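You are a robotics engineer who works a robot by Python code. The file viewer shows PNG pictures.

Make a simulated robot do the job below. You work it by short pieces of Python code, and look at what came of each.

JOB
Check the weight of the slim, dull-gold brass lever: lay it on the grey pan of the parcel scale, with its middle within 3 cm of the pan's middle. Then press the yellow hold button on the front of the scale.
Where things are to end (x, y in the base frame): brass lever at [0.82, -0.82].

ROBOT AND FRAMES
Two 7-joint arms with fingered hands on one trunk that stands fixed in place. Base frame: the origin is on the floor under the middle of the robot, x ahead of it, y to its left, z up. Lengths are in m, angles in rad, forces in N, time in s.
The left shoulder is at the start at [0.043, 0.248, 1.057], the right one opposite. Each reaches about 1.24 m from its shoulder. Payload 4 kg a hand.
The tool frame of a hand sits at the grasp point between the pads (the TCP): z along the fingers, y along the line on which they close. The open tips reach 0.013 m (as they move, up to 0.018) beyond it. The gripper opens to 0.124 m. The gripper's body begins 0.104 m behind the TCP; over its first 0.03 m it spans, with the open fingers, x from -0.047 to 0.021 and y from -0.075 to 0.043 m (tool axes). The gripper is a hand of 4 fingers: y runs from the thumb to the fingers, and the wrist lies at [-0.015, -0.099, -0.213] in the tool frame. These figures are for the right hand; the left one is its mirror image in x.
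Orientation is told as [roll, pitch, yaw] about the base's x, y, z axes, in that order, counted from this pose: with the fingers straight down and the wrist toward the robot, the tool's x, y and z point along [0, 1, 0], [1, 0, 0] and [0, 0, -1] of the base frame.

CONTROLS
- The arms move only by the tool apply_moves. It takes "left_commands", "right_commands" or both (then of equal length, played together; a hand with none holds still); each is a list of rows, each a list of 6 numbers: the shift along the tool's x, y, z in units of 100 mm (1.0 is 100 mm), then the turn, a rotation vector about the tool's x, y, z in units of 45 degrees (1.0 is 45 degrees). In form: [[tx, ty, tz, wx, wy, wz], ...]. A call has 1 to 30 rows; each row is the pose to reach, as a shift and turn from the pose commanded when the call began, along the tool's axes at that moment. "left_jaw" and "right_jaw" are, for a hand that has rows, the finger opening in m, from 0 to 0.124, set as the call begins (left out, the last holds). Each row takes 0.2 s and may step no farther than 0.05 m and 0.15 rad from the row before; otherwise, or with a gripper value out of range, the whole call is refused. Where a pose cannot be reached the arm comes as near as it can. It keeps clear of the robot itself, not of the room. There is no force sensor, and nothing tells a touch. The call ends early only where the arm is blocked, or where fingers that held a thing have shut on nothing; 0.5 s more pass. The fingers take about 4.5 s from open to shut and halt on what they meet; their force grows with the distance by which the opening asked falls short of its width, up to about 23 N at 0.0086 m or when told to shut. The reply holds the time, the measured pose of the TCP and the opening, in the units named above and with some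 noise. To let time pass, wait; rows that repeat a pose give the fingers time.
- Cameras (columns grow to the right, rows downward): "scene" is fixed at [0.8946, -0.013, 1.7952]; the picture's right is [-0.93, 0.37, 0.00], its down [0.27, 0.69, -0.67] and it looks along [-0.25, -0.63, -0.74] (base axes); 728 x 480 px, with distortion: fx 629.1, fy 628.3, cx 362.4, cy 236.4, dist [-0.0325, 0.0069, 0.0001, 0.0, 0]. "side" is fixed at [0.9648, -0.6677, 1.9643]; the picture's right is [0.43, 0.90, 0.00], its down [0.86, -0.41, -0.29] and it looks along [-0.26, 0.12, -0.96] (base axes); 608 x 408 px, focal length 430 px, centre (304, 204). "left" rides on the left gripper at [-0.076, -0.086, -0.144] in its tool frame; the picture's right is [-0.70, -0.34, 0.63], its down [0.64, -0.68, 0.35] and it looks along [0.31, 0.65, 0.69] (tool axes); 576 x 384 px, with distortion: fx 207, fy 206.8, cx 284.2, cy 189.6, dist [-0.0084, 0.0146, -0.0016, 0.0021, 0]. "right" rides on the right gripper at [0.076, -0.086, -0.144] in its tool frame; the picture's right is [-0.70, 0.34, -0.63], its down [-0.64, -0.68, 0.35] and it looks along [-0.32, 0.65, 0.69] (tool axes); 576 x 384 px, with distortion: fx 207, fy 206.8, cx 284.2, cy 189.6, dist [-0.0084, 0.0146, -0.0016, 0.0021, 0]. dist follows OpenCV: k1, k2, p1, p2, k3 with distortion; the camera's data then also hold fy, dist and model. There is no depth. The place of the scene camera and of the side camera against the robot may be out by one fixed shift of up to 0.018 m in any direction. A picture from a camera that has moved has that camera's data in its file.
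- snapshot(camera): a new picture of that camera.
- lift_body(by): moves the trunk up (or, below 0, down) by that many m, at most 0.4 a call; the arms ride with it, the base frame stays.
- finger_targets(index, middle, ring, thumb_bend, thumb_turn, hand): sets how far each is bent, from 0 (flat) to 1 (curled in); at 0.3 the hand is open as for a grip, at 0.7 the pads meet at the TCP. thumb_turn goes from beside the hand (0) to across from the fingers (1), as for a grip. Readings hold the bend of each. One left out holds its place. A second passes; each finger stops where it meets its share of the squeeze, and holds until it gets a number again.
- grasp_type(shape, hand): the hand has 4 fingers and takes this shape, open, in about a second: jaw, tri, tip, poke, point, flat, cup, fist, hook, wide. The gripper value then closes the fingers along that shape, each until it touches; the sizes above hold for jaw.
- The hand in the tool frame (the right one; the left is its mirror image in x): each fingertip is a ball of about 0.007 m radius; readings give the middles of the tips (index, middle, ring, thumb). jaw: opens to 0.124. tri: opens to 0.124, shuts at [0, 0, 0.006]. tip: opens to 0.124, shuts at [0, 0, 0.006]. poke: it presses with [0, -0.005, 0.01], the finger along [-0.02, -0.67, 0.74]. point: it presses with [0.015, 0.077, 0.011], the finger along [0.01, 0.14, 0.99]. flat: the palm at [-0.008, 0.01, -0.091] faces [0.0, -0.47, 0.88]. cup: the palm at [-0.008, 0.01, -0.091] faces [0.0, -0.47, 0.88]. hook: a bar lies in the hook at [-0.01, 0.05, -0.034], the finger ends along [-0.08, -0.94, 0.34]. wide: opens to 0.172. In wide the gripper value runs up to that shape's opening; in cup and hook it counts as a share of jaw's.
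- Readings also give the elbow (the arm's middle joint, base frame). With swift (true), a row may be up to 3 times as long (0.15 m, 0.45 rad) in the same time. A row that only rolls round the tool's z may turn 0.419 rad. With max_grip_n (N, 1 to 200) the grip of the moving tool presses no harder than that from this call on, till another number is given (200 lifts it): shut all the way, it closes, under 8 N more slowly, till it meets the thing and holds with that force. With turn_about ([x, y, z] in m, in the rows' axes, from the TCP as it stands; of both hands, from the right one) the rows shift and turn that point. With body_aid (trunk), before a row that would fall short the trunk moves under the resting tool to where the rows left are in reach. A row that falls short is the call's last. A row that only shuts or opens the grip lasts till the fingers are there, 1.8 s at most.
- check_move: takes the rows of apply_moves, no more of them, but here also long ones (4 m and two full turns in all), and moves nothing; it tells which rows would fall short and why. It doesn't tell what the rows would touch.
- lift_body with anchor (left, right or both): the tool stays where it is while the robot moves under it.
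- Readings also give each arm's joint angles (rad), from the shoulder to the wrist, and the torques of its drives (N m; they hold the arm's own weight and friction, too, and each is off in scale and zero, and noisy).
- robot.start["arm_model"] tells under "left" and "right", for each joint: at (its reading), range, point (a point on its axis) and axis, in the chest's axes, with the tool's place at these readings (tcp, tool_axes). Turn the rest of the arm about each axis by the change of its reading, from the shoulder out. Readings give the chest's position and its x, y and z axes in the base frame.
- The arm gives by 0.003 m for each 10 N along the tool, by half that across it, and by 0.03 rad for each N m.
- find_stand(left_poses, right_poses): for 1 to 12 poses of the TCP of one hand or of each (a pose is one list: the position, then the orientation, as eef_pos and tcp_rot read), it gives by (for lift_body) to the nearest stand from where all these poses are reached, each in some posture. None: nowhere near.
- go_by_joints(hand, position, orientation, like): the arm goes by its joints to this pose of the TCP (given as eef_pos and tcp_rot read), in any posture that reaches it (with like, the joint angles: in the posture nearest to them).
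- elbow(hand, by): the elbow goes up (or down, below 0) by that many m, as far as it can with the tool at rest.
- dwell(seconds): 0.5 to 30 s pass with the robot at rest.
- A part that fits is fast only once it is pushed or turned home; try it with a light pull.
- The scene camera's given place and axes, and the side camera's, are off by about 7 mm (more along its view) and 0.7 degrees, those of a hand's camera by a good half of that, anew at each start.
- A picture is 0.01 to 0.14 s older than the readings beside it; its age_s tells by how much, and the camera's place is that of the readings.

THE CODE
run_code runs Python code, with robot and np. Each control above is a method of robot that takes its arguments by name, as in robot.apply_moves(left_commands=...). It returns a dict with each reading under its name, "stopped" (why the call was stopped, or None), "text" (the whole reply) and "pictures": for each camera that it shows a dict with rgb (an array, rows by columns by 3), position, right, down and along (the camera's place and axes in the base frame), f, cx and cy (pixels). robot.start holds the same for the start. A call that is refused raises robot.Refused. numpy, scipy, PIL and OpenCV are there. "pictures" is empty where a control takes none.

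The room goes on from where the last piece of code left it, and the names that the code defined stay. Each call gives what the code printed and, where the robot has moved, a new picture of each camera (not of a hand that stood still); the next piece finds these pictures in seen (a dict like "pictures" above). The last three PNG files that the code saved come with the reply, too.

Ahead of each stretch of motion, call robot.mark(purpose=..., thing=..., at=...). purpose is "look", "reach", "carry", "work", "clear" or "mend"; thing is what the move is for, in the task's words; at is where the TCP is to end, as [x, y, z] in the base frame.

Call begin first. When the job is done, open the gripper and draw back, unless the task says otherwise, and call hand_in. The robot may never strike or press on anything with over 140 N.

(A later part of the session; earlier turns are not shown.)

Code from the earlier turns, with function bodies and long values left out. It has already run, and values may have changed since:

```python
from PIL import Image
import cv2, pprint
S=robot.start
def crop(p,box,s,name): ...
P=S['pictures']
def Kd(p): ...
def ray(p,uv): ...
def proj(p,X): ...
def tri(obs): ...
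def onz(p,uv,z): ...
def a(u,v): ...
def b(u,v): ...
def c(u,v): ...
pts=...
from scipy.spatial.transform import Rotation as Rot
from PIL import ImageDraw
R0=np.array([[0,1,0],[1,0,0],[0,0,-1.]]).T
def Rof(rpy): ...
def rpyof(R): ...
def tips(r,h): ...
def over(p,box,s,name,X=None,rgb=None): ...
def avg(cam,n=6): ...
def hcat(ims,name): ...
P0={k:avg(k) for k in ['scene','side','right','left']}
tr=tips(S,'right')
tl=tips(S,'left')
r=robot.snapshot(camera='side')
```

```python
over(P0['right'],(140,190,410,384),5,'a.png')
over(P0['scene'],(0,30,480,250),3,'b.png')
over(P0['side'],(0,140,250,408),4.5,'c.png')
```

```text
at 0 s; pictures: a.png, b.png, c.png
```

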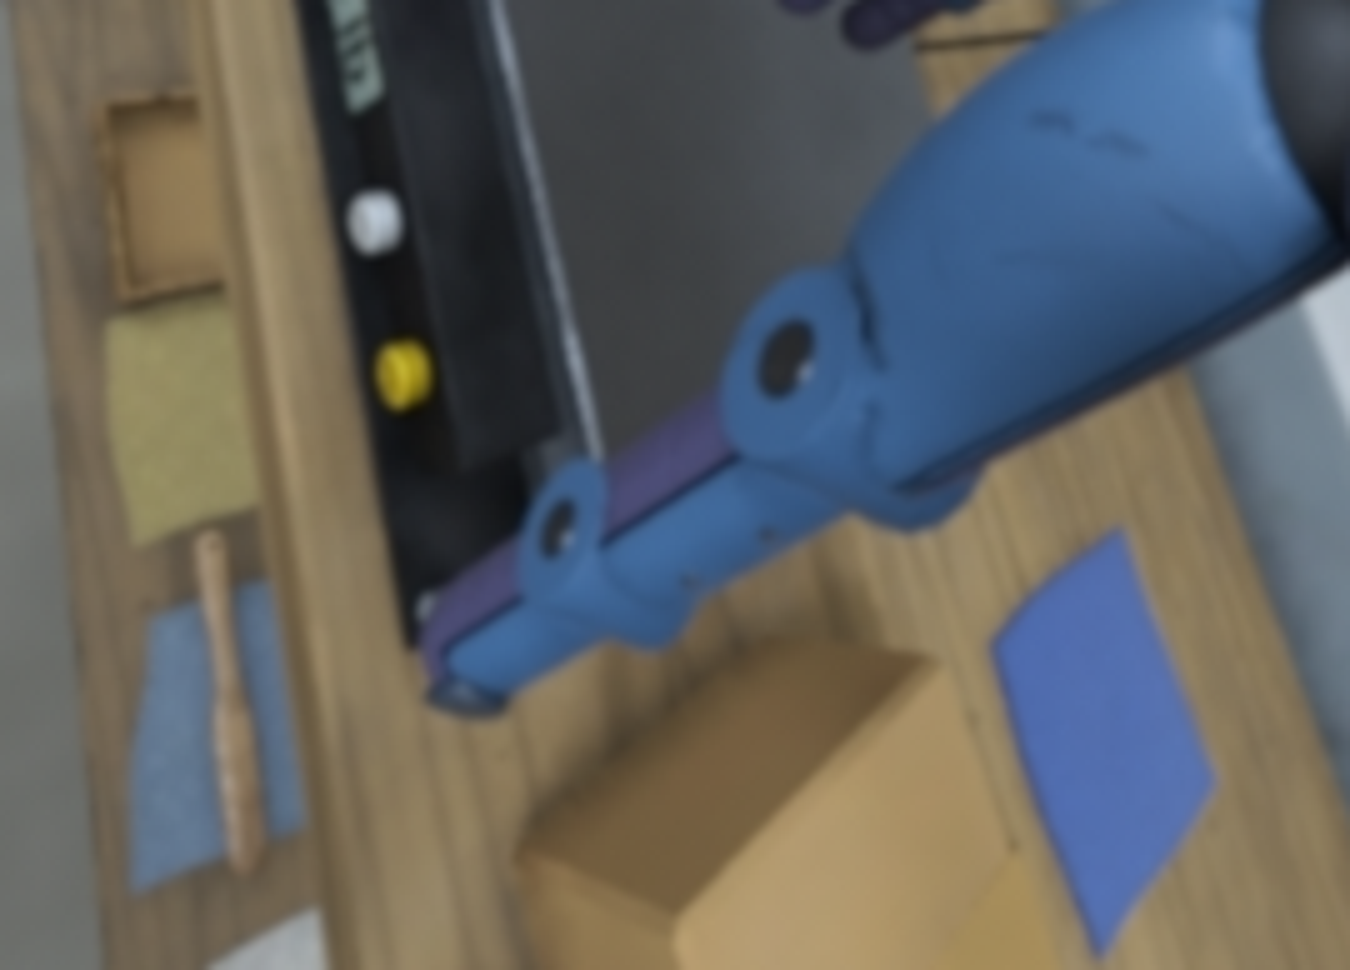

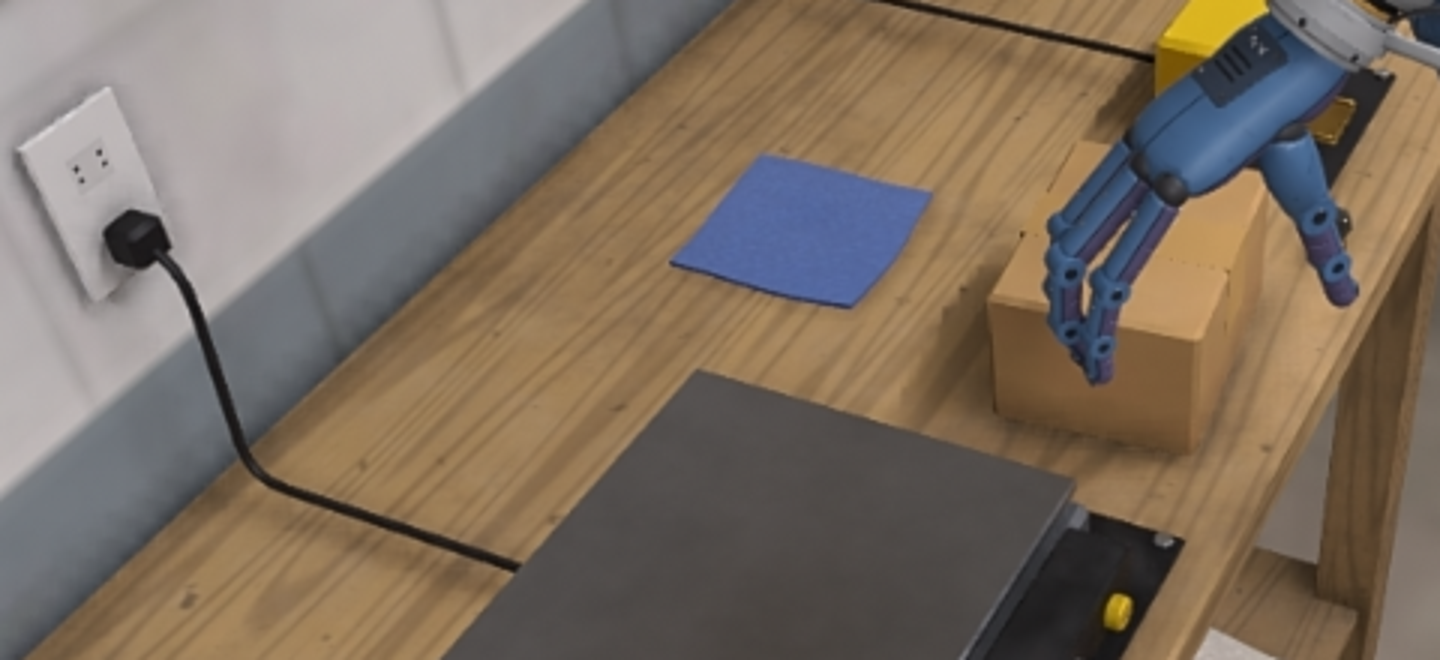

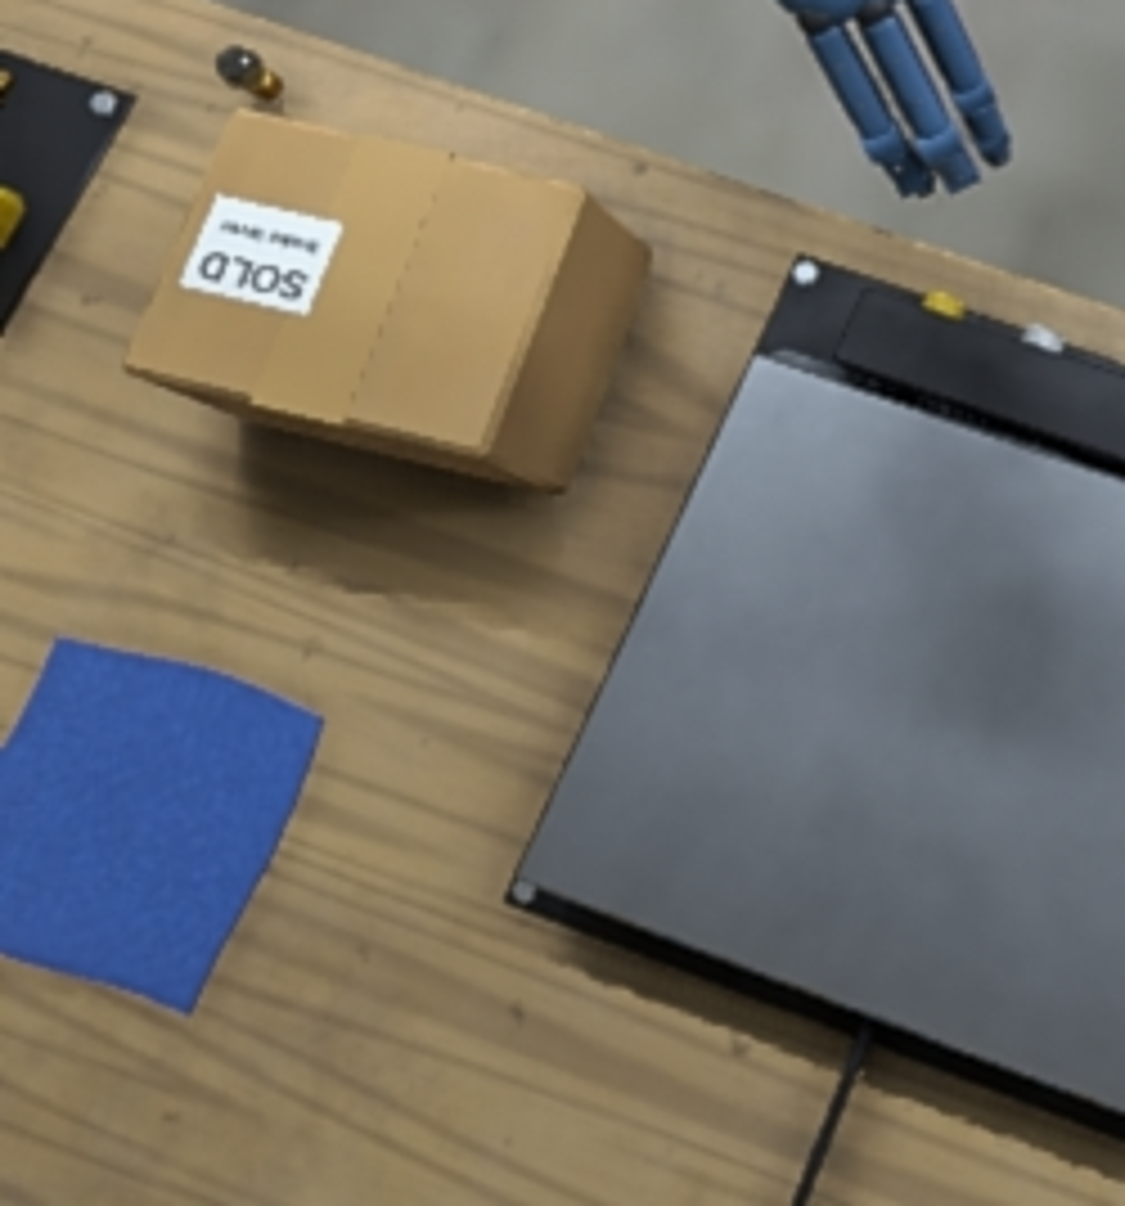

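```python
from scipy.optimize import least_squares
def mk(x0,y0,s): return lambda u,v:(x0+(u+.5)/s-.5,y0+(v+.5)/s-.5)
L=mk(260,0,4.5);D2=mk(300,230,4.5);R1=mk(130,0,5);R2=mk(140,190,5);C2=mk(0,30,3);D3=mk(0,140,4.5)
views={'scene':('scene',P0['scene']),'side':('side',P0['side']),'right':('right',P0['right']),'left':('left',P0['left'])}
obs=[] # name, view, uv, sigma
def add(n,sig=0.6,**kw):
    for v,uv in kw.items():
        if uv is not None: obs.append((n,v,np.array(uv),sig))
for k,v in pts.items(): add(k,0.6 if k not in('yellow','white','end') else 1.5,scene=v[0],side=v[1],right=v[2])
add('can',left=L(769,73),right=R1(448,344));add('boltFL',left=L(1247,143));add('plateFL',left=L(1193,194))
add('plateFR',right=R2(408,648))
add('knot',left=L(543,432),side=D2(566,196),right=R1(178,237),sig=1)
add('shFR',left=L(606,338),side=D2(493,263),right=R1(291,311))
add('nut1',left=L(178,487),side=D2(1061,413));add('nut2',left=L(129,501),side=D2(1157,447));add('nut3',left=L(85,515),side=D2(1253,480))
add('bolt3',left=L(113,456),side=D2(1214,593))
add('cl1',right=R2(991,647),scene=C2(853,307),side=D3(324,719),sig=.8)
add('cl2',right=R2(1121,526),scene=C2(670,263),side=D3(191,1015),sig=.8)
add('cl3',right=R2(1098,962),scene=C2(933,193),side=D3(56,637),sig=.8)
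add('cl4',right=R2(1218,778),scene=C2(761,154),sig=.8)
add('box1',right=R2(678,922),scene=C2(1199,339),side=D3(583,187),sig=1)
add('box2',right=R2(936,659),scene=C2(989,299),side=D3(487,452),sig=1)
add('box3',right=R2(517,853),scene=C2(1192,452),side=D3(652,252),sig=1)
add('knot2',scene=C2(618,408),side=D3(517,1013))
add('knot3',scene=C2(1265,449),side=D3(640,168))
add('yc',scene=a(973,870),right=R2(134,547),sig=1)
add('bc',scene=a(1114,648),right=R2(131,895),sig=1)
add('hole',scene=a(922,806),right=R2(211,545),sig=1)
known={}
sA=mk(335,90,9);sB=mk(175,130,9);sC=mk(450-65,10,9);rT=mk(210,140,5);lT=mk(220-140,140,5)
for i in range(4): known['r%d'%i]=tr[i];known['l%d'%i]=tl[i]
add('r0',scene=sA(290,575),side=sB(412,392),right=rT(398,188),sig=1)
add('r3',scene=sA(1011,335),right=rT(116,908),sig=1)
add('r1',right=rT(450,240),sig=1);add('r2',right=rT(517,276),sig=1)
add('l3',side=sC(688,145),left=lT(1290,905),sig=1)
add('l0',side=sC(978,632),left=lT(998,194),sig=1);add('l1',left=lT(947,246),sig=1);add('l2',left=lT(882,283),sig=1)
levels={'pan':['panFL','panFR','panBL','panBR'],'plate':['plateFL','plateFR','plateBL','shFR'],'bolt':['boltFL','boltFR','boltBL','bolt3'],'table':['knot','knot2','knot3','box3']}
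cams=['scene','side','right','left']
def corr(p,x,shift=None):
    A=np.stack([p['right'],p['down'],p['along']],1)
    U,_,Vt=np.linalg.svd(A);A=U@Vt
    q=dict(p);q['position']=p['position']+A@x[:3]+(0 if shift is None else shift)
    B=A@Rot.from_rotvec(x[3:6]).as_matrix()
    q['right'],q['down'],q['along']=B.T
    return q
def BA(verbose=True):
    global CX,SH,PT,VX
    names=sorted({o[0] for o in obs}-set(known))
    X0=[tri([(views[v][1],uv) for n,v,uv,s in obs if n==k])[0] for k in names]
    hv=[v for v in views if views[v][0] in('left','right')]
    n0=27+6*len(hv)
    def unpack(x):
        cx={c_:x[6*i:6*i+6] for i,c_ in enumerate(cams)};sh=x[24:27]
        vx={v:x[27+6*i:33+6*i] for i,v in enumerate(hv)}
        pt=dict(zip(names,x[n0:].reshape(-1,3)));pt.update(known)
        return cx,sh,vx,pt
    def res(x):
        cx,sh,vx,pt=unpack(x);out=[]
        for v,(c_,p) in views.items():
            q=corr(p,cx[c_]+vx.get(v,0),sh if c_ in('scene','side') else None)
            oo=[o for o in obs if o[1]==v]
            if oo: out.append(((proj(q,np.array([pt[o[0]] for o in oo]))-np.array([o[2] for o in oo]))/np.array([o[3] for o in oo])[:,None]).ravel())
        for c_ in cams:
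            k=1 if c_ in('scene','side') else .55
            out.append(cx[c_]/(k*np.array([.004,.004,.007,.007,.007,.007])))
        for v in hv: out.append(vx[v]/np.array([.0007]*3+[.002]*3))
        out.append(sh/.008)
        for l in levels.values():
            z=np.array([pt[n][2] for n in l]);out.append((z-z.mean())/.0007)
        return np.concatenate(out)
    s=least_squares(res,np.r_[np.zeros(n0),np.ravel(X0)],loss='soft_l1',f_scale=1.5,x_scale=.01)
    CX,SH,VX,PT=unpack(s.x)
    sd=np.sqrt(np.diag(np.linalg.inv(s.jac.T@s.jac)))[n0:].reshape(-1,3)
    if verbose:
        print('cost',s.cost,len(s.fun)-len(s.x),'shift',SH.round(4))
        for c_ in cams:print(c_,CX[c_].round(4))
        for n,d in zip(names,sd):print(n,PT[n].round(4),d.round(4))
        for n,v,uv,sg in obs:
            e=proj(VW(v),PT[n])[0]-uv
            if np.linalg.norm(e)>1.2:print('  res',n,v,e.round(1))
def cal(cam,p): return corr(p,CX[cam],SH if cam in('scene','side') else None)
def VW(v):
    c_,p=views[v];return corr(p,CX[c_]+VX.get(v,0),SH if c_ in('scene','side') else None)
BA()
```

```text
cost 21.24519706588611 117 shift [0.0084 0.0004 0.0011]
scene [-0.0015 -0.0002 -0.0016 -0.     -0.0058  0.0004]
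side [ 0.0006  0.0001  0.0008 -0.0002  0.0005  0.0043]
right [-0.0005  0.0027  0.001  -0.0009 -0.0001  0.0036]
left [-0.0002  0.0007 -0.0014  0.0001  0.003   0.0018]
bc [ 0.3667 -1.0107  0.2024] [0.005  0.0096 0.0179]
bolt3 [ 1.2936 -0.144   0.9111] [0.0033 0.0024 0.0024]
boltBL [ 1.0697 -0.7867  0.911 ] [0.0024 0.0022 0.0024]
boltFL [ 0.8175 -0.5354  0.911 ] [0.0014 0.0012 0.0023]
boltFR [ 0.5384 -0.8149  0.911 ] [0.0016 0.0022 0.0024]
boss [ 0.929  -0.5861  0.9125] [0.0018 0.0014 0.0027]
box1 [ 0.4859 -0.8881  1.0098] [0.0015 0.003  0.0034]
box2 [ 0.5969 -0.9812  1.0066] [0.0017 0.0032 0.0032]
box3 [ 0.4844 -0.8939  0.9006] [0.0017 0.0028 0.0028]
can [ 0.9587 -0.4765  0.9861] [0.0017 0.0012 0.0022]
cl1 [ 0.6567 -1.1403  0.9007] [0.0019 0.0041 0.0038]
cl2 [ 0.7732 -1.2445  0.9032] [0.0022 0.0047 0.004 ]
cl3 [ 0.5526 -1.2586  0.9006] [0.0021 0.005  0.0041]
cl4 [ 0.67   -1.3561  0.9077] [0.0025 0.0086 0.0057]
end [ 1.0446 -0.7005  0.9103] [0.0029 0.003  0.0049]
hole [ 0.5893 -0.9007  0.2428] [0.0035 0.0074 0.0147]
knot [ 0.974  -0.337   0.9004] [0.0026 0.0018 0.0028]
knot2 [ 0.8457 -1.0937  0.9004] [0.0021 0.0035 0.0028]
knot3 [ 0.4327 -0.8806  0.9004] [0.002  0.0027 0.0028]
nut1 [ 1.1842 -0.1663  0.9166] [0.003  0.0022 0.0036]
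nut2 [ 1.22   -0.1314  0.9173] [0.0032 0.0024 0.0037]
nut3 [ 1.2551 -0.0961  0.9173] [0.0034 0.0026 0.0038]
panBL [ 1.0559 -0.785   0.9516] [0.0024 0.002  0.0022]
panBR [ 0.7907 -1.05    0.9518] [0.0019 0.003  0.0023]
panFL [ 0.8527 -0.5865  0.9519] [0.0015 0.0013 0.0022]
panFR [ 0.588  -0.8495  0.9519] [0.0015 0.0022 0.0023]
plateBL [ 1.0847 -0.7861  0.9055] [0.0025 0.0022 0.0023]
plateFL [ 0.8178 -0.52    0.9054] [0.0014 0.0012 0.0023]
plateFR [ 0.5237 -0.8143  0.9055] [0.0013 0.0019 0.0023]
shFR [ 0.9885 -0.3922  0.9055] [0.0021 0.0014 0.0023]
white [ 0.6398 -0.7078  0.9292] [0.002  0.0026 0.0046]
yc [ 0.5645 -0.8522  0.2034] [0.0036 0.0069 0.0149]
yellow [ 0.5975 -0.7503  0.9292] [0.002  0.0029 0.0048]
  res panFL side [-1.3 -0.2]
at 0 s; pictures: none, as the robot has not moved
```

```python
U=np.array([1,-1,0])/2**.5;W=np.array([1,1,0])/2**.5;Z=np.array([0,0,1.])
def B(u,w,z): return u*U+w*W+z*Z
def uw(X): X=np.array(X);return np.stack([X@U,X@W,X@Z],-1).round(4)
for k in ['boss','end','panFL','panBL','panFR','panBR','plateFL','plateBL','plateFR','can','yellow','white']:print(k,uw(PT[k]))
print('red top',uw(tri([(VW('scene'),a(80,822)),(VW('side'),D2(466,442)),(VW('right'),R1(715,88))])[0]))
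print('edge',uw(onz(VW('side'),b(1102,326),.9)),uw(onz(VW('side'),b(480,112),.9)))
cmdP=np.array(S['right_eef_pos']);cmdR=Rof([0,0,0])
def rows_of(poses):
    return [list(map(float,np.r_[cmdR.T@(p-cmdP)/.1,Rot.from_matrix(cmdR.T@R).as_rotvec()/(np.pi/4)])) for p,R in poses]
Rg=Rof([0,0,np.pi/4])
g=B(1.13,.243,.914)
print(robot.check_move(right_commands=rows_of([(g+.09*Z,Rg),(g,Rg),(g+.09*Z,Rg),(B(1.15,0,.966),Rg)]))['text'])
print(robot.find_stand(right_poses=[list(map(float,np.r_[g,0,0,np.pi/4]))])['text'])
over(P0['side'],(290,285,350,380),12,'a.png')
over(P0['scene'],(340,195,410,285),12,'b.png')
```

```text
boss [1.0713 0.2425 0.9125]
end [1.234  0.2433 0.9103]
panFL [1.0176 0.1882 0.9519]
panBL [1.3017 0.1915 0.9516]
panFR [ 1.0164 -0.1849  0.9519]
panBR [ 1.3016 -0.1833  0.9518]
plateFL [0.9459 0.2105 0.9054]
plateBL [1.3228 0.2111 0.9055]
plateFR [ 0.9461 -0.2055  0.9055]
can [1.0148 0.341  0.9861]
yellow [ 0.953  -0.1081  0.9292]
white [ 0.9529 -0.0481  0.9292]
red top [1.0902 0.3875 1.128 ]
edge [0.915  0.3189 0.9   ] [ 0.9136 -0.1021  0.9   ]
every row is in reach
right fingertips at the last pose, as now bent (base frame): [[0.856, -0.758, 0.964], [0.868, -0.77, 0.964], [0.88, -0.781, 0.969], [0.764, -0.861, 0.968]]
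by: None
at 0 s; pictures: scene, side, a.png, b.png
```

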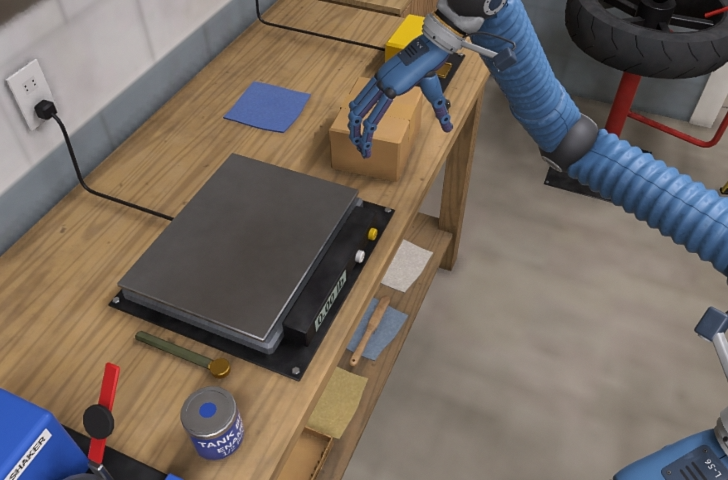

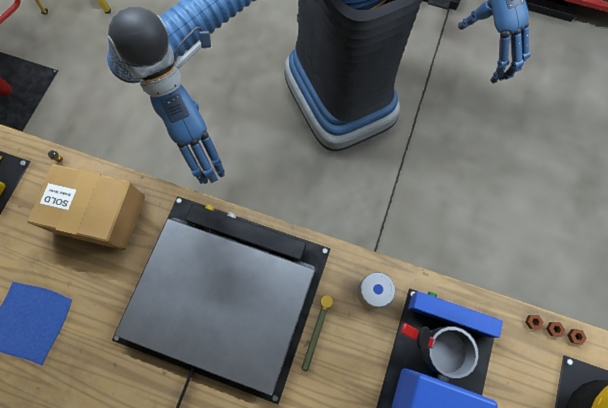

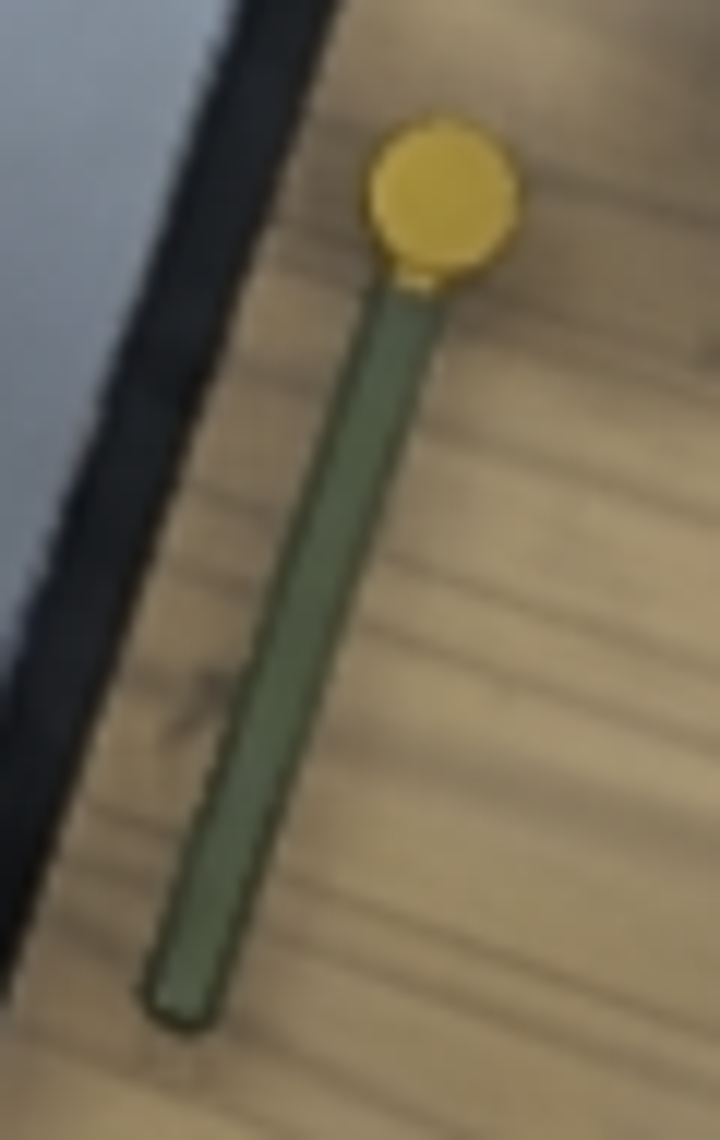

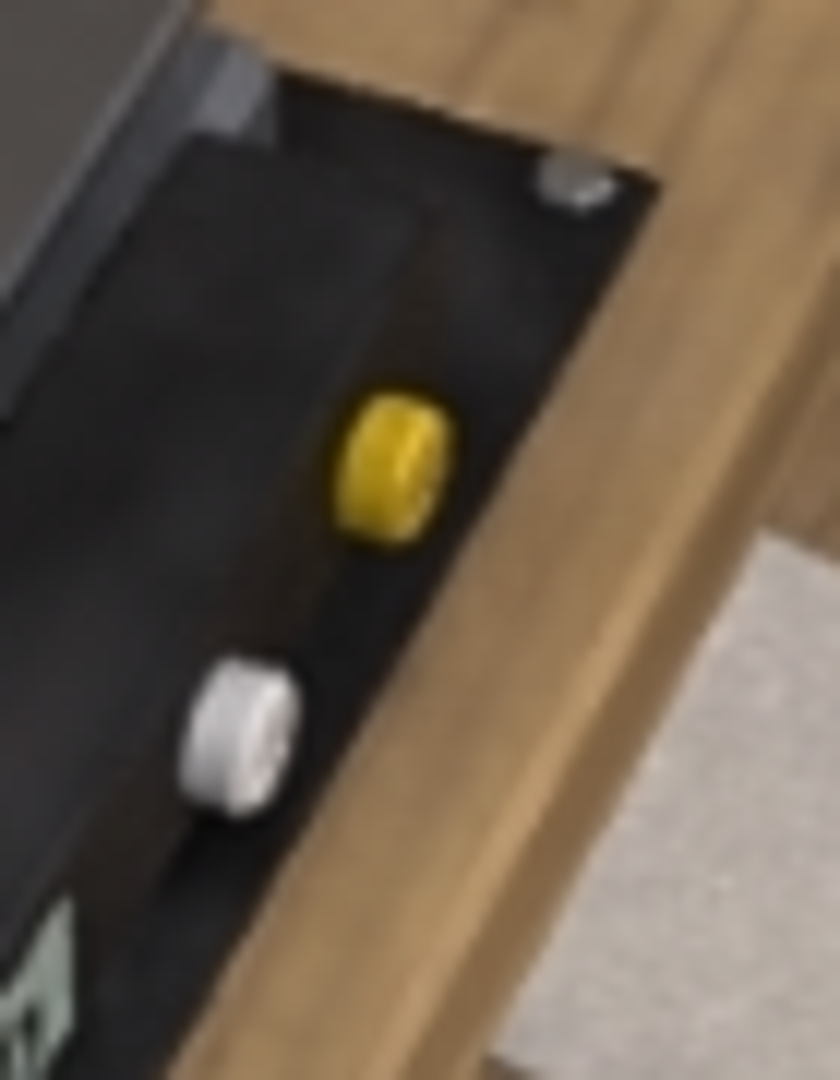

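```python
AM=S['arm_model']['right']
def fk(q,r=S):
    Rc=np.array(r['chest axes']).T;pc=np.array(r['chest position'])
    R=np.eye(3);t=np.zeros(3);js=[]
    for i in range(7):
        ax=np.array(AM['axis'][i]);ax=ax/np.linalg.norm(ax);p=np.array(AM['point'][i])
        js.append(pc+Rc@(R@p+t))
        Ri=Rot.from_rotvec(ax*(q[i]-AM['at'][i])).as_matrix()
        t=t+R@(p-Ri@p);R=R@Ri
    return pc+Rc@(R@np.array(AM['tcp'])+t),Rc@R@np.array(AM['tool_axes']).T,np.array(js)
rng=np.array(AM['range'])
def ik(p,R,q0,r=S):
    def f(q):
        P_,R_,_=fk(q,r);return np.r_[(P_-p)*100,Rot.from_matrix(R.T@R_).as_rotvec()*30,(q-q0)*.1]
    s=least_squares(f,np.clip(q0,rng[:,0]+1e-3,rng[:,1]-1e-3),bounds=(rng[:,0],rng[:,1]));return s.x,np.linalg.norm(s.fun[:3])/100
q=np.array(AM['at'])
from scipy.spatial.transform import Slerp
def slerp(Ra,Rb,t): return Ra@Rot.from_rotvec(t*Rot.from_matrix(Ra.T@Rb).as_rotvec()).as_matrix()
pre=g+.075*Z
for t in np.linspace(0,1,11): q,e=ik(cmdP+(pre-cmdP)*t,slerp(cmdR,Rg,t),q)
print(q.round(2),e,uw(fk(q)[2]))
q,e=ik(g,Rg,q);print(q.round(2),e,uw(fk(q)[2]))
for du in [.01,.02,.03,.05]:
    print(du,robot.check_move(right_commands=rows_of([(pre+du*U,Rg),(g+du*U,Rg)]))['text'][:400])
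for du in [-.01,-.02,-.04]:
    print(du,robot.find_stand(right_poses=[list(map(float,np.r_[g+du*U,0,0,np.pi/4]))])['text'])
```

```text
[ 1.7   0.59 -0.55  0.42  1.18 -1.59 -1.04] 8.402209113827439e-06 [[ 0.1454 -0.0854  1.057 ]
 [ 0.2058 -0.1457  1.057 ]
 [ 0.3588 -0.1159  1.0536]
 [ 0.7129 -0.0271  1.0767]
 [ 0.8629  0.0176  1.0974]
 [ 1.145   0.144   1.2022]
 [ 1.145   0.1771  1.1583]]
[ 1.57  0.62 -0.52  0.52  1.21 -1.54 -1.03] 1.9889310666095126e-06 [[ 0.1454 -0.0854  1.057 ]
 [ 0.2058 -0.1457  1.0569]
 [ 0.3585 -0.1216  1.0365]
 [ 0.7155 -0.0439  1.0182]
 [ 0.8646  0.0054  1.034 ]
 [ 1.145   0.144   1.1272]
 [ 1.145   0.1771  1.0833]]
0.01 every row is in reach
right fingertips at the last pose, as now bent (base frame): [[1.02, -0.579, 0.912], [1.032, -0.591, 0.912], [1.045, -0.602, 0.917], [0.928, -0.682, 0.916]]
0.02 right hand would fall short: row 1, 2 (row 1: the arm is stretched; short by 0.011 m and 0.017 rad; another posture of the arm reaches the last pose; with body_aid the robot looks for a place from which the rows are in reach)
right fingertips at the last pose, as now bent (base frame): [[1.027, -0.586, 0.912], [1.04, -0.598, 0.912], [1.052, -0.609, 0.917], [0.936, -0.689, 0.916]]
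0.03 right hand would fall short: row 1, 2 (row 1: the arm is stretched; short by 0.021 m and 0.035 rad; the last pose is in reach with the trunk moved by -0.1 m; with body_aid the robot looks for a place from which the rows are in reach)
right fingertips at the last pose, as now bent (base frame): [[1.035, -0.593, 0.912], [1.047, -0.605, 0.912], [1.059, -0.616, 0.917], [0.943, -0.696, 0.916]]
0.05 right hand would fall short: row 1, 2 (row 1: the arm is stretched; short by 0.044 m and 0.07 rad; no clear posture reaches the last pose from here; it does with the tool turned by [-0.367, -0.367, 0.0] rad about the base axes; with body_aid the robot looks for a place from which the rows are in reach)
right fingertips at the last pose, as now bent (base frame): [[1.049, -0.607, 0.912], [1.061, -0
-0.01 by: None
-0.02 by: None
-0.04 by: -0.1
at 0 s; pictures: scene, side
```

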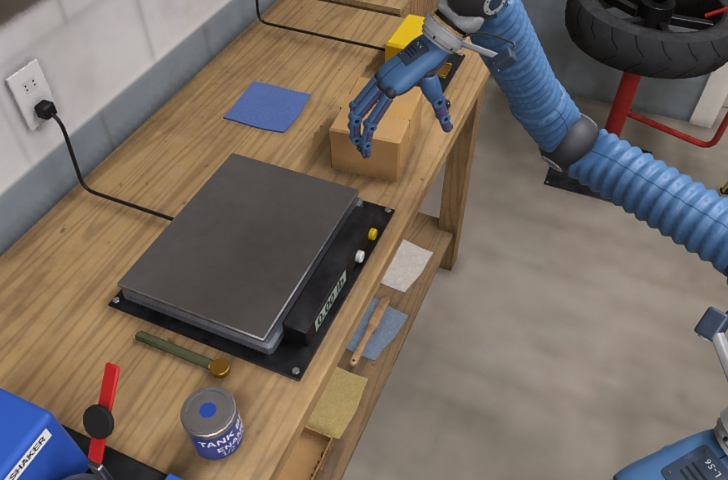

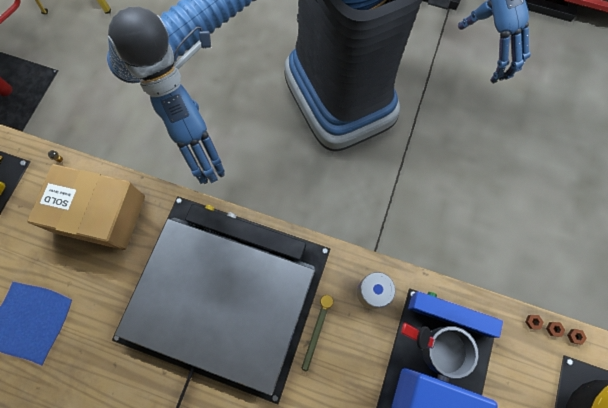

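```python
from math import comb
def bez(cp,t): n=len(cp)-1;return sum(comb(n,i)*t**i*(1-t)**(n-i)*np.array(p) for i,p in enumerate(cp))
def ease(t): return .75*(t*t*(3-2*t))+.25*t
def path(cp,R,n,rend=1.):
    return [(bez([cmdP]+list(cp),ease(i/n)),slerp(cmdR,R,ease(min(1,i/n/rend)))) for i in range(1,n+1)]
def show(r):
    print('stopped',r['stopped'],'clock',r['clock'],'tcp',uw(r['right_eef_pos']),'cmd',uw(cmdP),'rot',r['right_tcp_rot'],rpyof(cmdR).round(3))
    for k in ['right_opening','right_bend','right_fingertips','right_joint angles','right_joint torques','right_elbow','chest position']:print(k,r[k])
    print('tips uw',uw(tips(r,'right')).tolist())
def go(poses,**kw):
    global cmdP,cmdR,last
    last=robot.apply_moves(right_commands=rows_of(poses),**kw)
    cmdP,cmdR=np.array(poses[-1][0]),poses[-1][1]
    show(last)
    if last['stopped']: print(last['text'])
    return last
def fl(p): return [round(float(x),4) for x in p]
Rg=Rot.from_rotvec(W*np.radians(2)).as_matrix()@Rof([0,0,np.pi/4])
if Rg[:,2]@U<0: Rg=Rot.from_rotvec(-W*np.radians(2)).as_matrix()@Rof([0,0,np.pi/4])
pre=B(1.127,.244,.975)
ps=path([pre+.11*Z-.03*U],Rg,16,.9)
ck=robot.check_move(right_commands=rows_of(ps))['text'];print(ck)
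if ck.startswith('every'):
    robot.mark(purpose='reach',thing='brass lever',at=fl(B(1.128,.243,.916)))
    r1=go(ps,right_jaw=.034)
    P1={k:avg(k) for k in ['scene','side','right']}
    X=np.vstack([tips(r1,'right'),[PT[k] for k in PT if k not in known]])
    over(cal('right',P1['right']),(130,20,430,330),4,'a.png',X)
    over(cal('scene',P1['scene']),(110,230,310,400),6,'b.png',X)
    over(cal('side',P1['side']),(240,260,400,400),7,'c.png',X)
```

```text
every row is in reach
right fingertips at the last pose, as now bent (base frame): [[0.991, -0.548, 1.082], [1.003, -0.56, 1.083], [1.015, -0.571, 1.088], [0.899, -0.651, 1.087]]
stopped None clock 4.4 tcp [1.0959 0.2435 1.0872] cmd [1.097 0.244 1.085] rot [-0.035, -0.004, 0.78] [-0.035  0.     0.785]
right_opening 0.0343
right_bend [0.59, 0.59, 0.59, 0.59, 1.0]
right_fingertips [[0.008, 0.0245, 0.0052], [-0.009, 0.0244, 0.0045], [-0.0249, 0.0251, 0.0006], [0.0002, -0.025, 0.0071]]
right_joint angles [1.714, 0.649, -0.546, 0.677, 1.199, -1.698, -0.859]
right_joint torques [53.74, 0.49, 7.49, 8.17, 0.44, 0.67, 0.03]
right_elbow [0.4702, -0.5456, 1.0839]
chest position [0.0102, -0.004, 1.0631]
tips uw [[1.0882, 0.2681, 1.0818], [1.1052, 0.2679, 1.0831], [1.1209, 0.2685, 1.0876], [1.0958, 0.2186, 1.08]]
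at 4 s; pictures: scene, right, side, a.png, b.png, c.png
```

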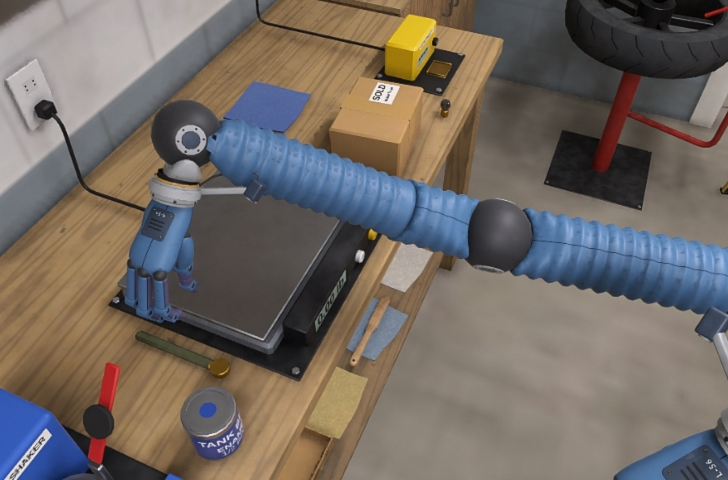

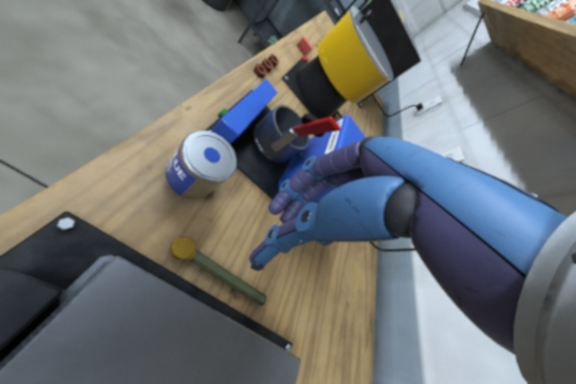

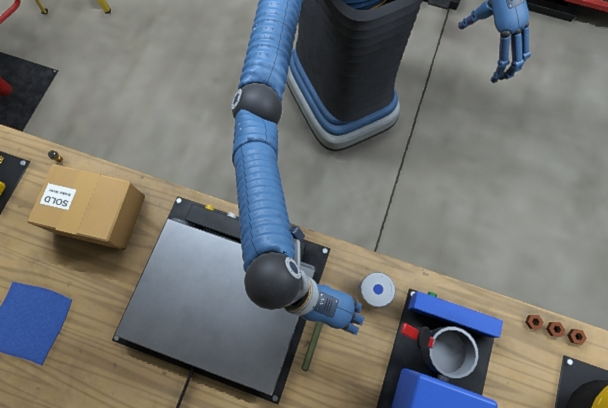

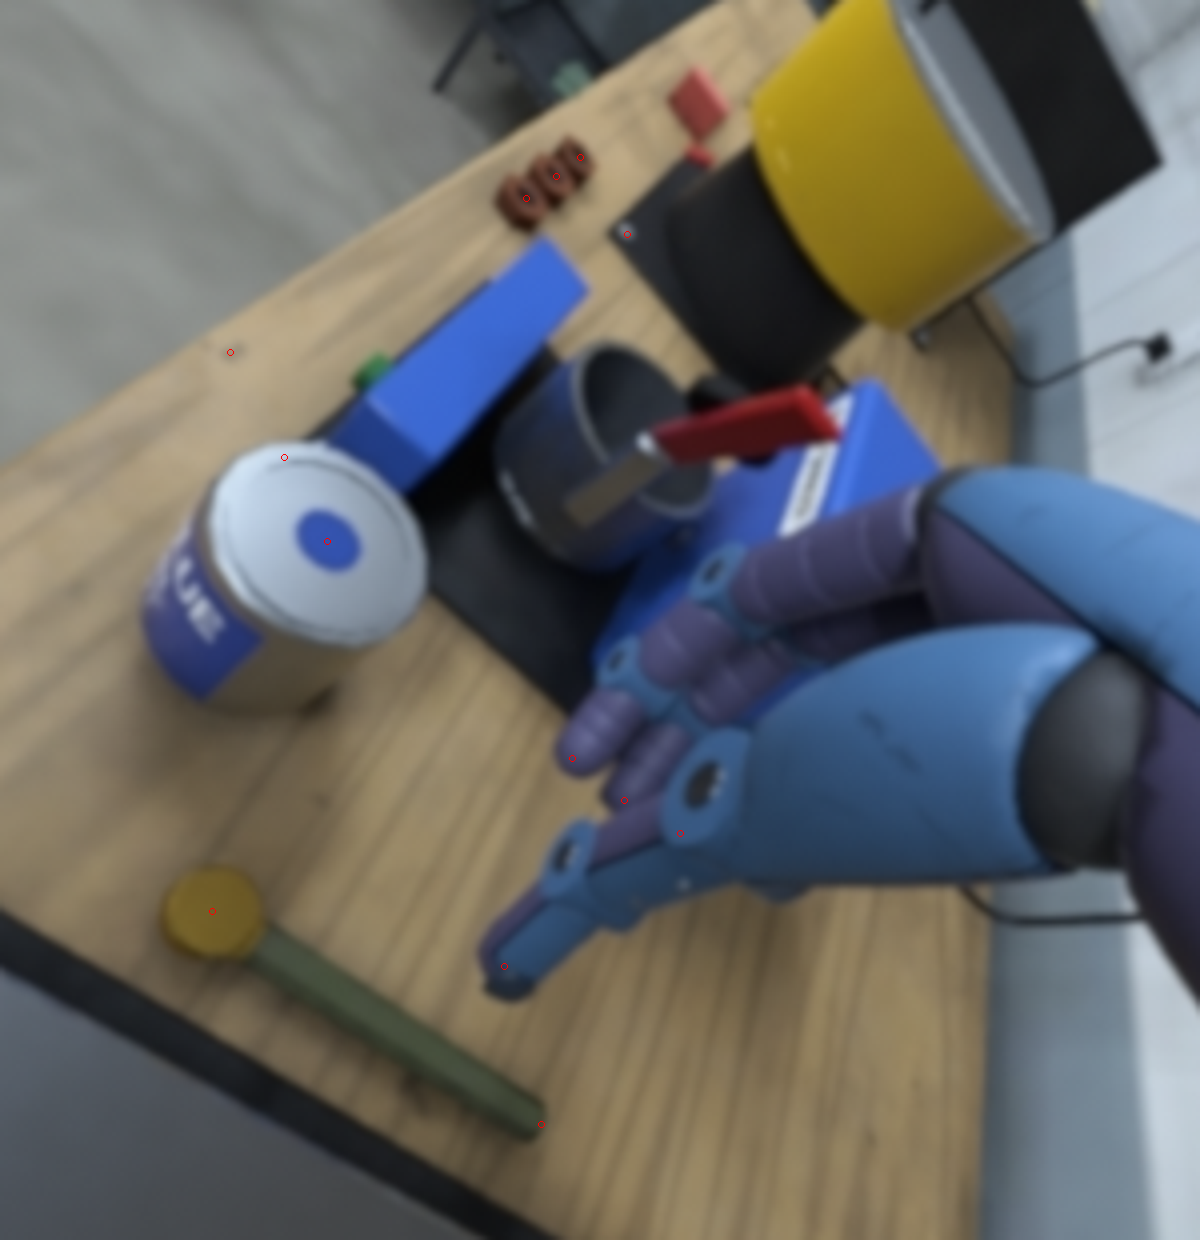

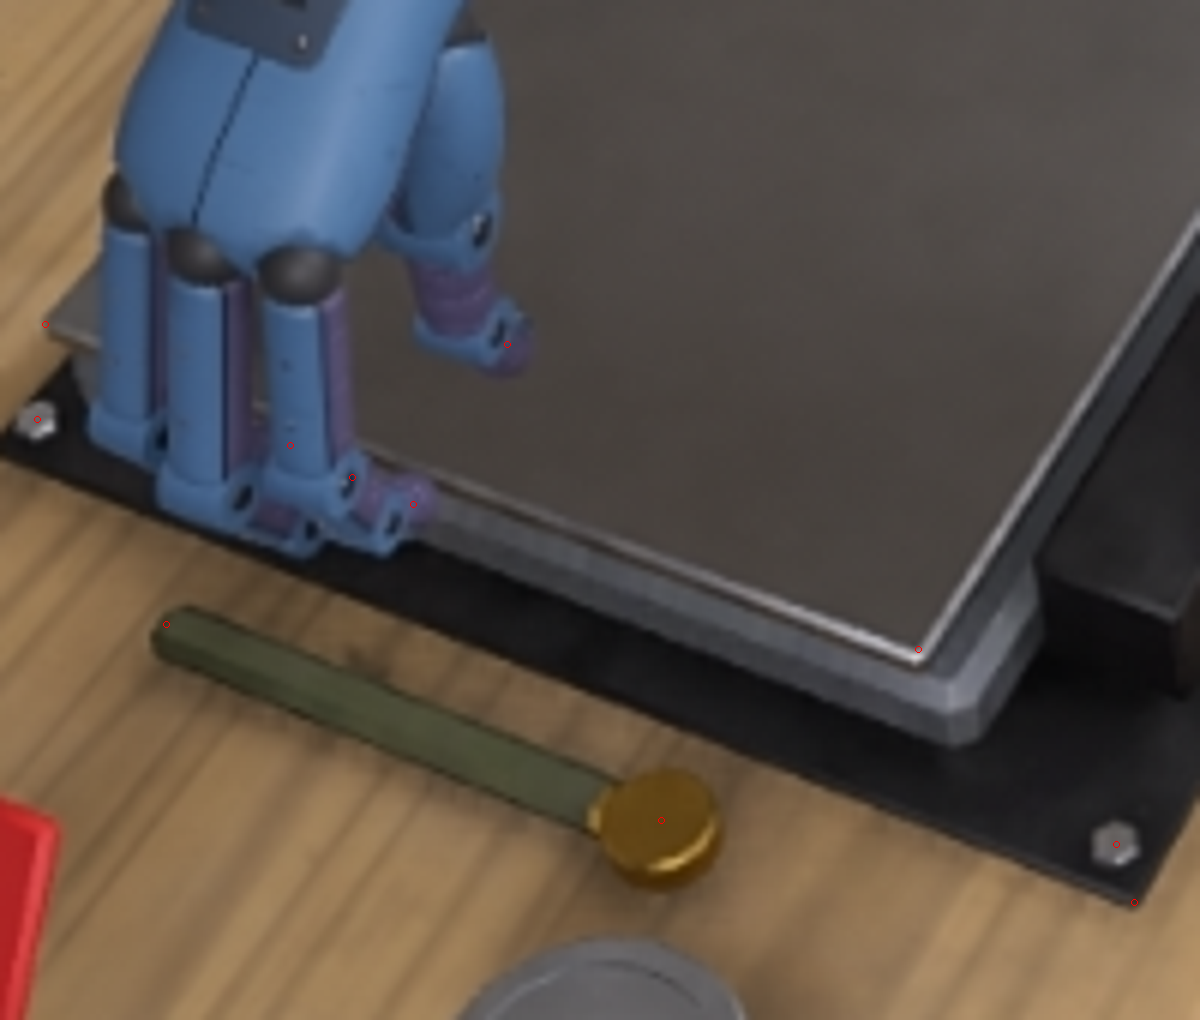

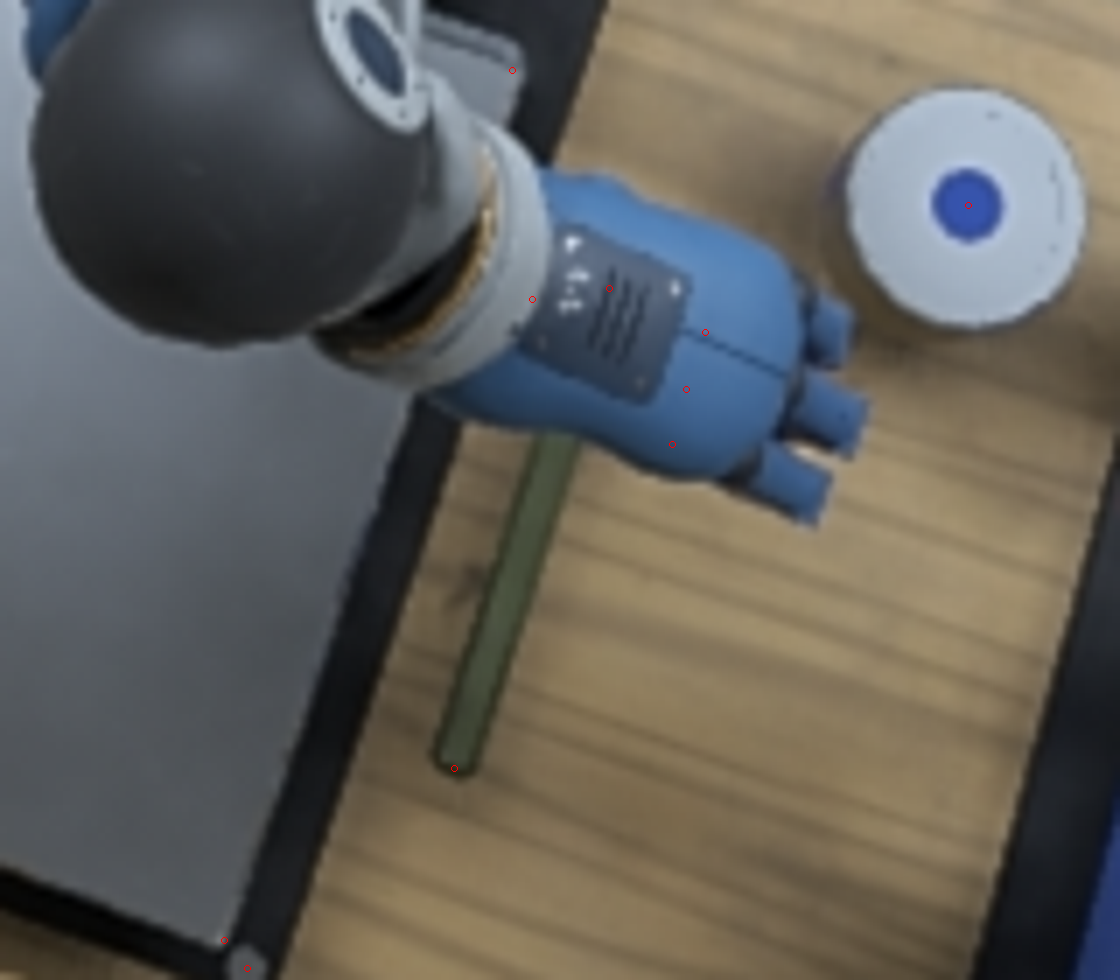

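```python
views['r1']=('right',P1['right'])
E=mk(130,20,4);F=mk(110,230,6)
add('can',r1=E(328,541));add('boss',r1=E(214,910));add('knot',r1=E(231,351),sig=1);add('bolt3',r1=E(626,232));add('nut1',r1=E(526,197),sig=1)
t1=tips(r1,'right');known['a0']=t1[0];known['a3']=t1[3]
add('a0',scene=F(414,500),sig=1);add('a3',scene=F(507,348),sig=1)
for n,u1,u2 in [('thumbJ1',(703,783),(481,228)),('thumbJ2',(566,853),(498,335)),('idxJ1',(712,573),(347,485)),('idxJ2',(617,659),(395,522))]:
    X,e=tri([(VW('r1'),E(*u1)),(VW('scene'),F(*u2))]);print(n,uw(X-r1['right_eef_pos']),e)
X=np.array([PT[k] for k in PT if k not in known])
over(VW('r1'),(30,190,320,384),5,'a.png',X)
```

```text
thumbJ1 [-0.0179 -0.012   0.0595] [0.0002, 0.0002]
thumbJ2 [-0.0124 -0.0115  0.0187] [0.0002, 0.0002]
idxJ1 [-0.0204  0.05    0.0419] [0.0001, 0.0001]
idxJ2 [-0.018   0.0398  0.0136] [0.0001, 0.0001]
at 4 s; pictures: a.png
```

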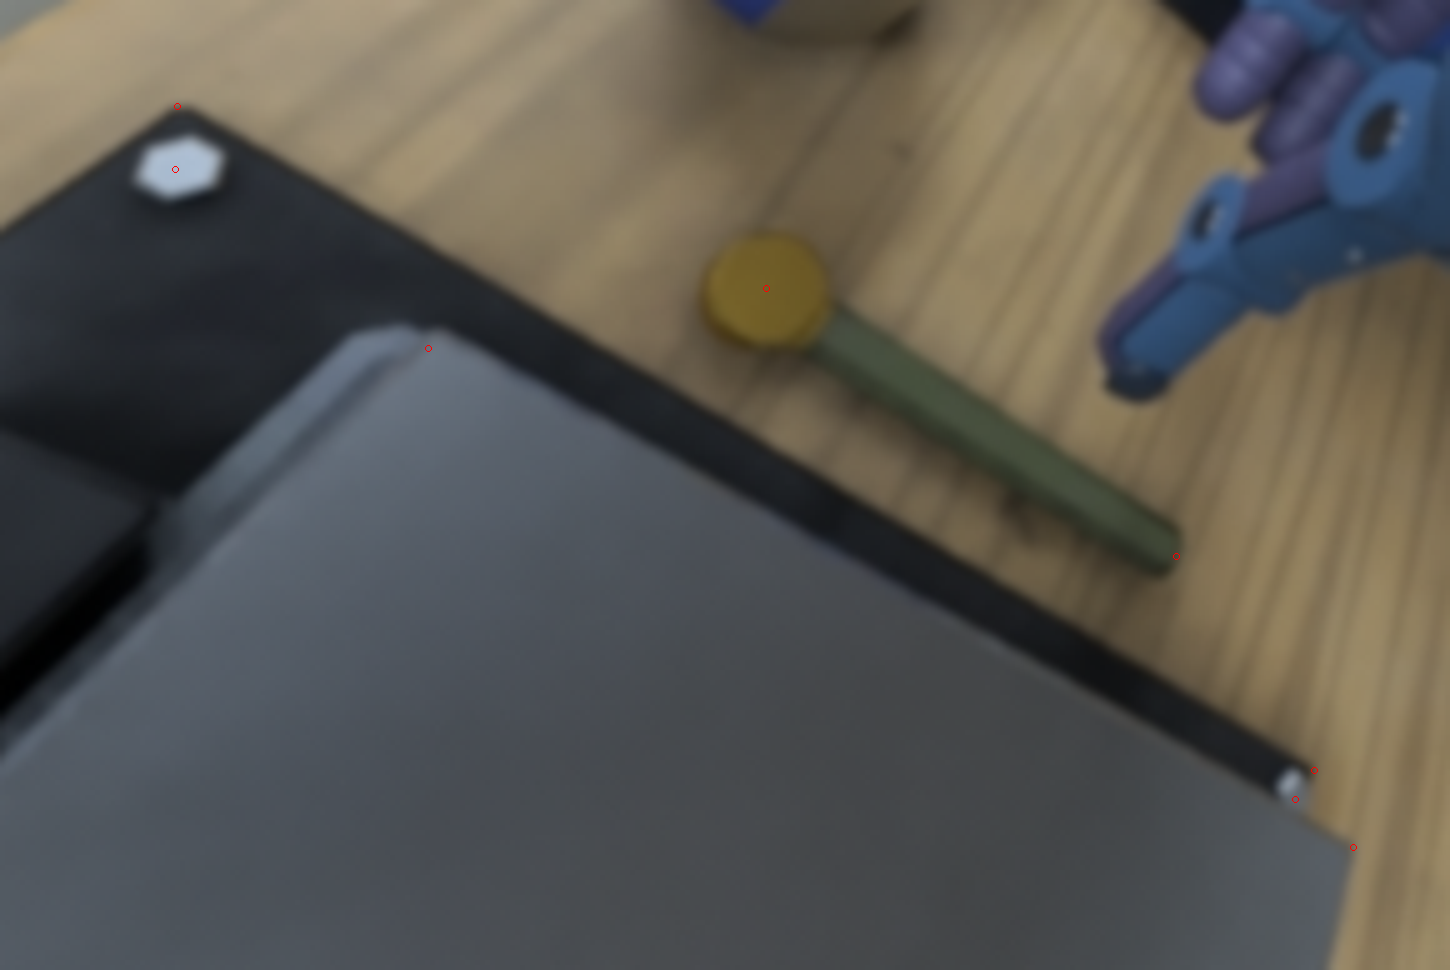

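```python
G=mk(30,190,5)
obs[:]=[o for o in obs if not(o[0]=='panFL' and o[1]=='scene')]
add('panFL',scene=F(918,661),r1=G(438,329),sig=1)
add('boltFL',r1=G(180,167));add('plateFL',r1=G(181,104));add('boltBL',r1=G(1293,790),sig=1);add('panBL',r1=G(1355,846));add('plateBL',r1=G(1314,766),sig=1)
add('knot4',r1=G(902,152),side=D2(221,377),sig=1);levels['table'].append('knot4')
BA(False)
print(SH.round(4),{k:v.round(4) for k,v in CX.items()},{k:v.round(4) for k,v in VX.items()})
for k in ['boss','end','panFL','panBL','panFR','panBR','plateFL','plateBL','plateFR','can','yellow','white','knot','knot4']:print(k,uw(PT[k]))
def box(u0,u1,w0,w1,z0,z1,n=5): return np.array([B(u,w,z) for u in np.linspace(u0,u1,n) for w in(w0,w1) for z in(z0,z1)])
X=box(1.09,1.234,.2365,.2505,.901,.911)
over(VW('r1'),(160,225,280,315),10,'a.png',X)
over(VW('scene'),(125,320,245,390),10,'b.png',X)
over(VW('side'),(290,285,350,380),10,'c.png',X)
```

```text
[0.0086 0.0007 0.0015] {'scene': array([-0.0013, -0.0006, -0.0015, -0.0005, -0.0059, -0.0002]), 'side': array([ 0.0009,  0.0003,  0.0009, -0.    , -0.    ,  0.0039]), 'right': array([-0.0005,  0.0028,  0.0007, -0.0014, -0.0004,  0.0038]), 'left': array([-0.0002,  0.0006, -0.0013, -0.0004,  0.0029,  0.0019])} {'right': array([-0.    ,  0.0001,  0.0001,  0.0002, -0.0001,  0.0008]), 'left': array([-0.    ,  0.0001, -0.    , -0.0001,  0.0007,  0.0005]), 'r1': array([-0.    ,  0.0001, -0.0001, -0.0005,  0.    ,  0.0001])}
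boss [1.0714 0.2425 0.9121]
end [1.234  0.2435 0.91  ]
panFL [1.017  0.1908 0.9509]
panBL [1.3024 0.1914 0.9508]
panFR [ 1.0166 -0.1853  0.951 ]
panBR [ 1.302  -0.1835  0.951 ]
plateFL [0.9459 0.2107 0.9051]
plateBL [1.3228 0.2114 0.9052]
plateFR [ 0.946  -0.2056  0.9052]
can [1.0148 0.3411 0.9857]
yellow [ 0.953  -0.1081  0.9289]
white [ 0.9528 -0.048   0.929 ]
knot [0.9268 0.4507 0.9003]
knot4 [1.0819 0.3028 0.9004]
at 4 s; pictures: a.png, b.png, c.png
```

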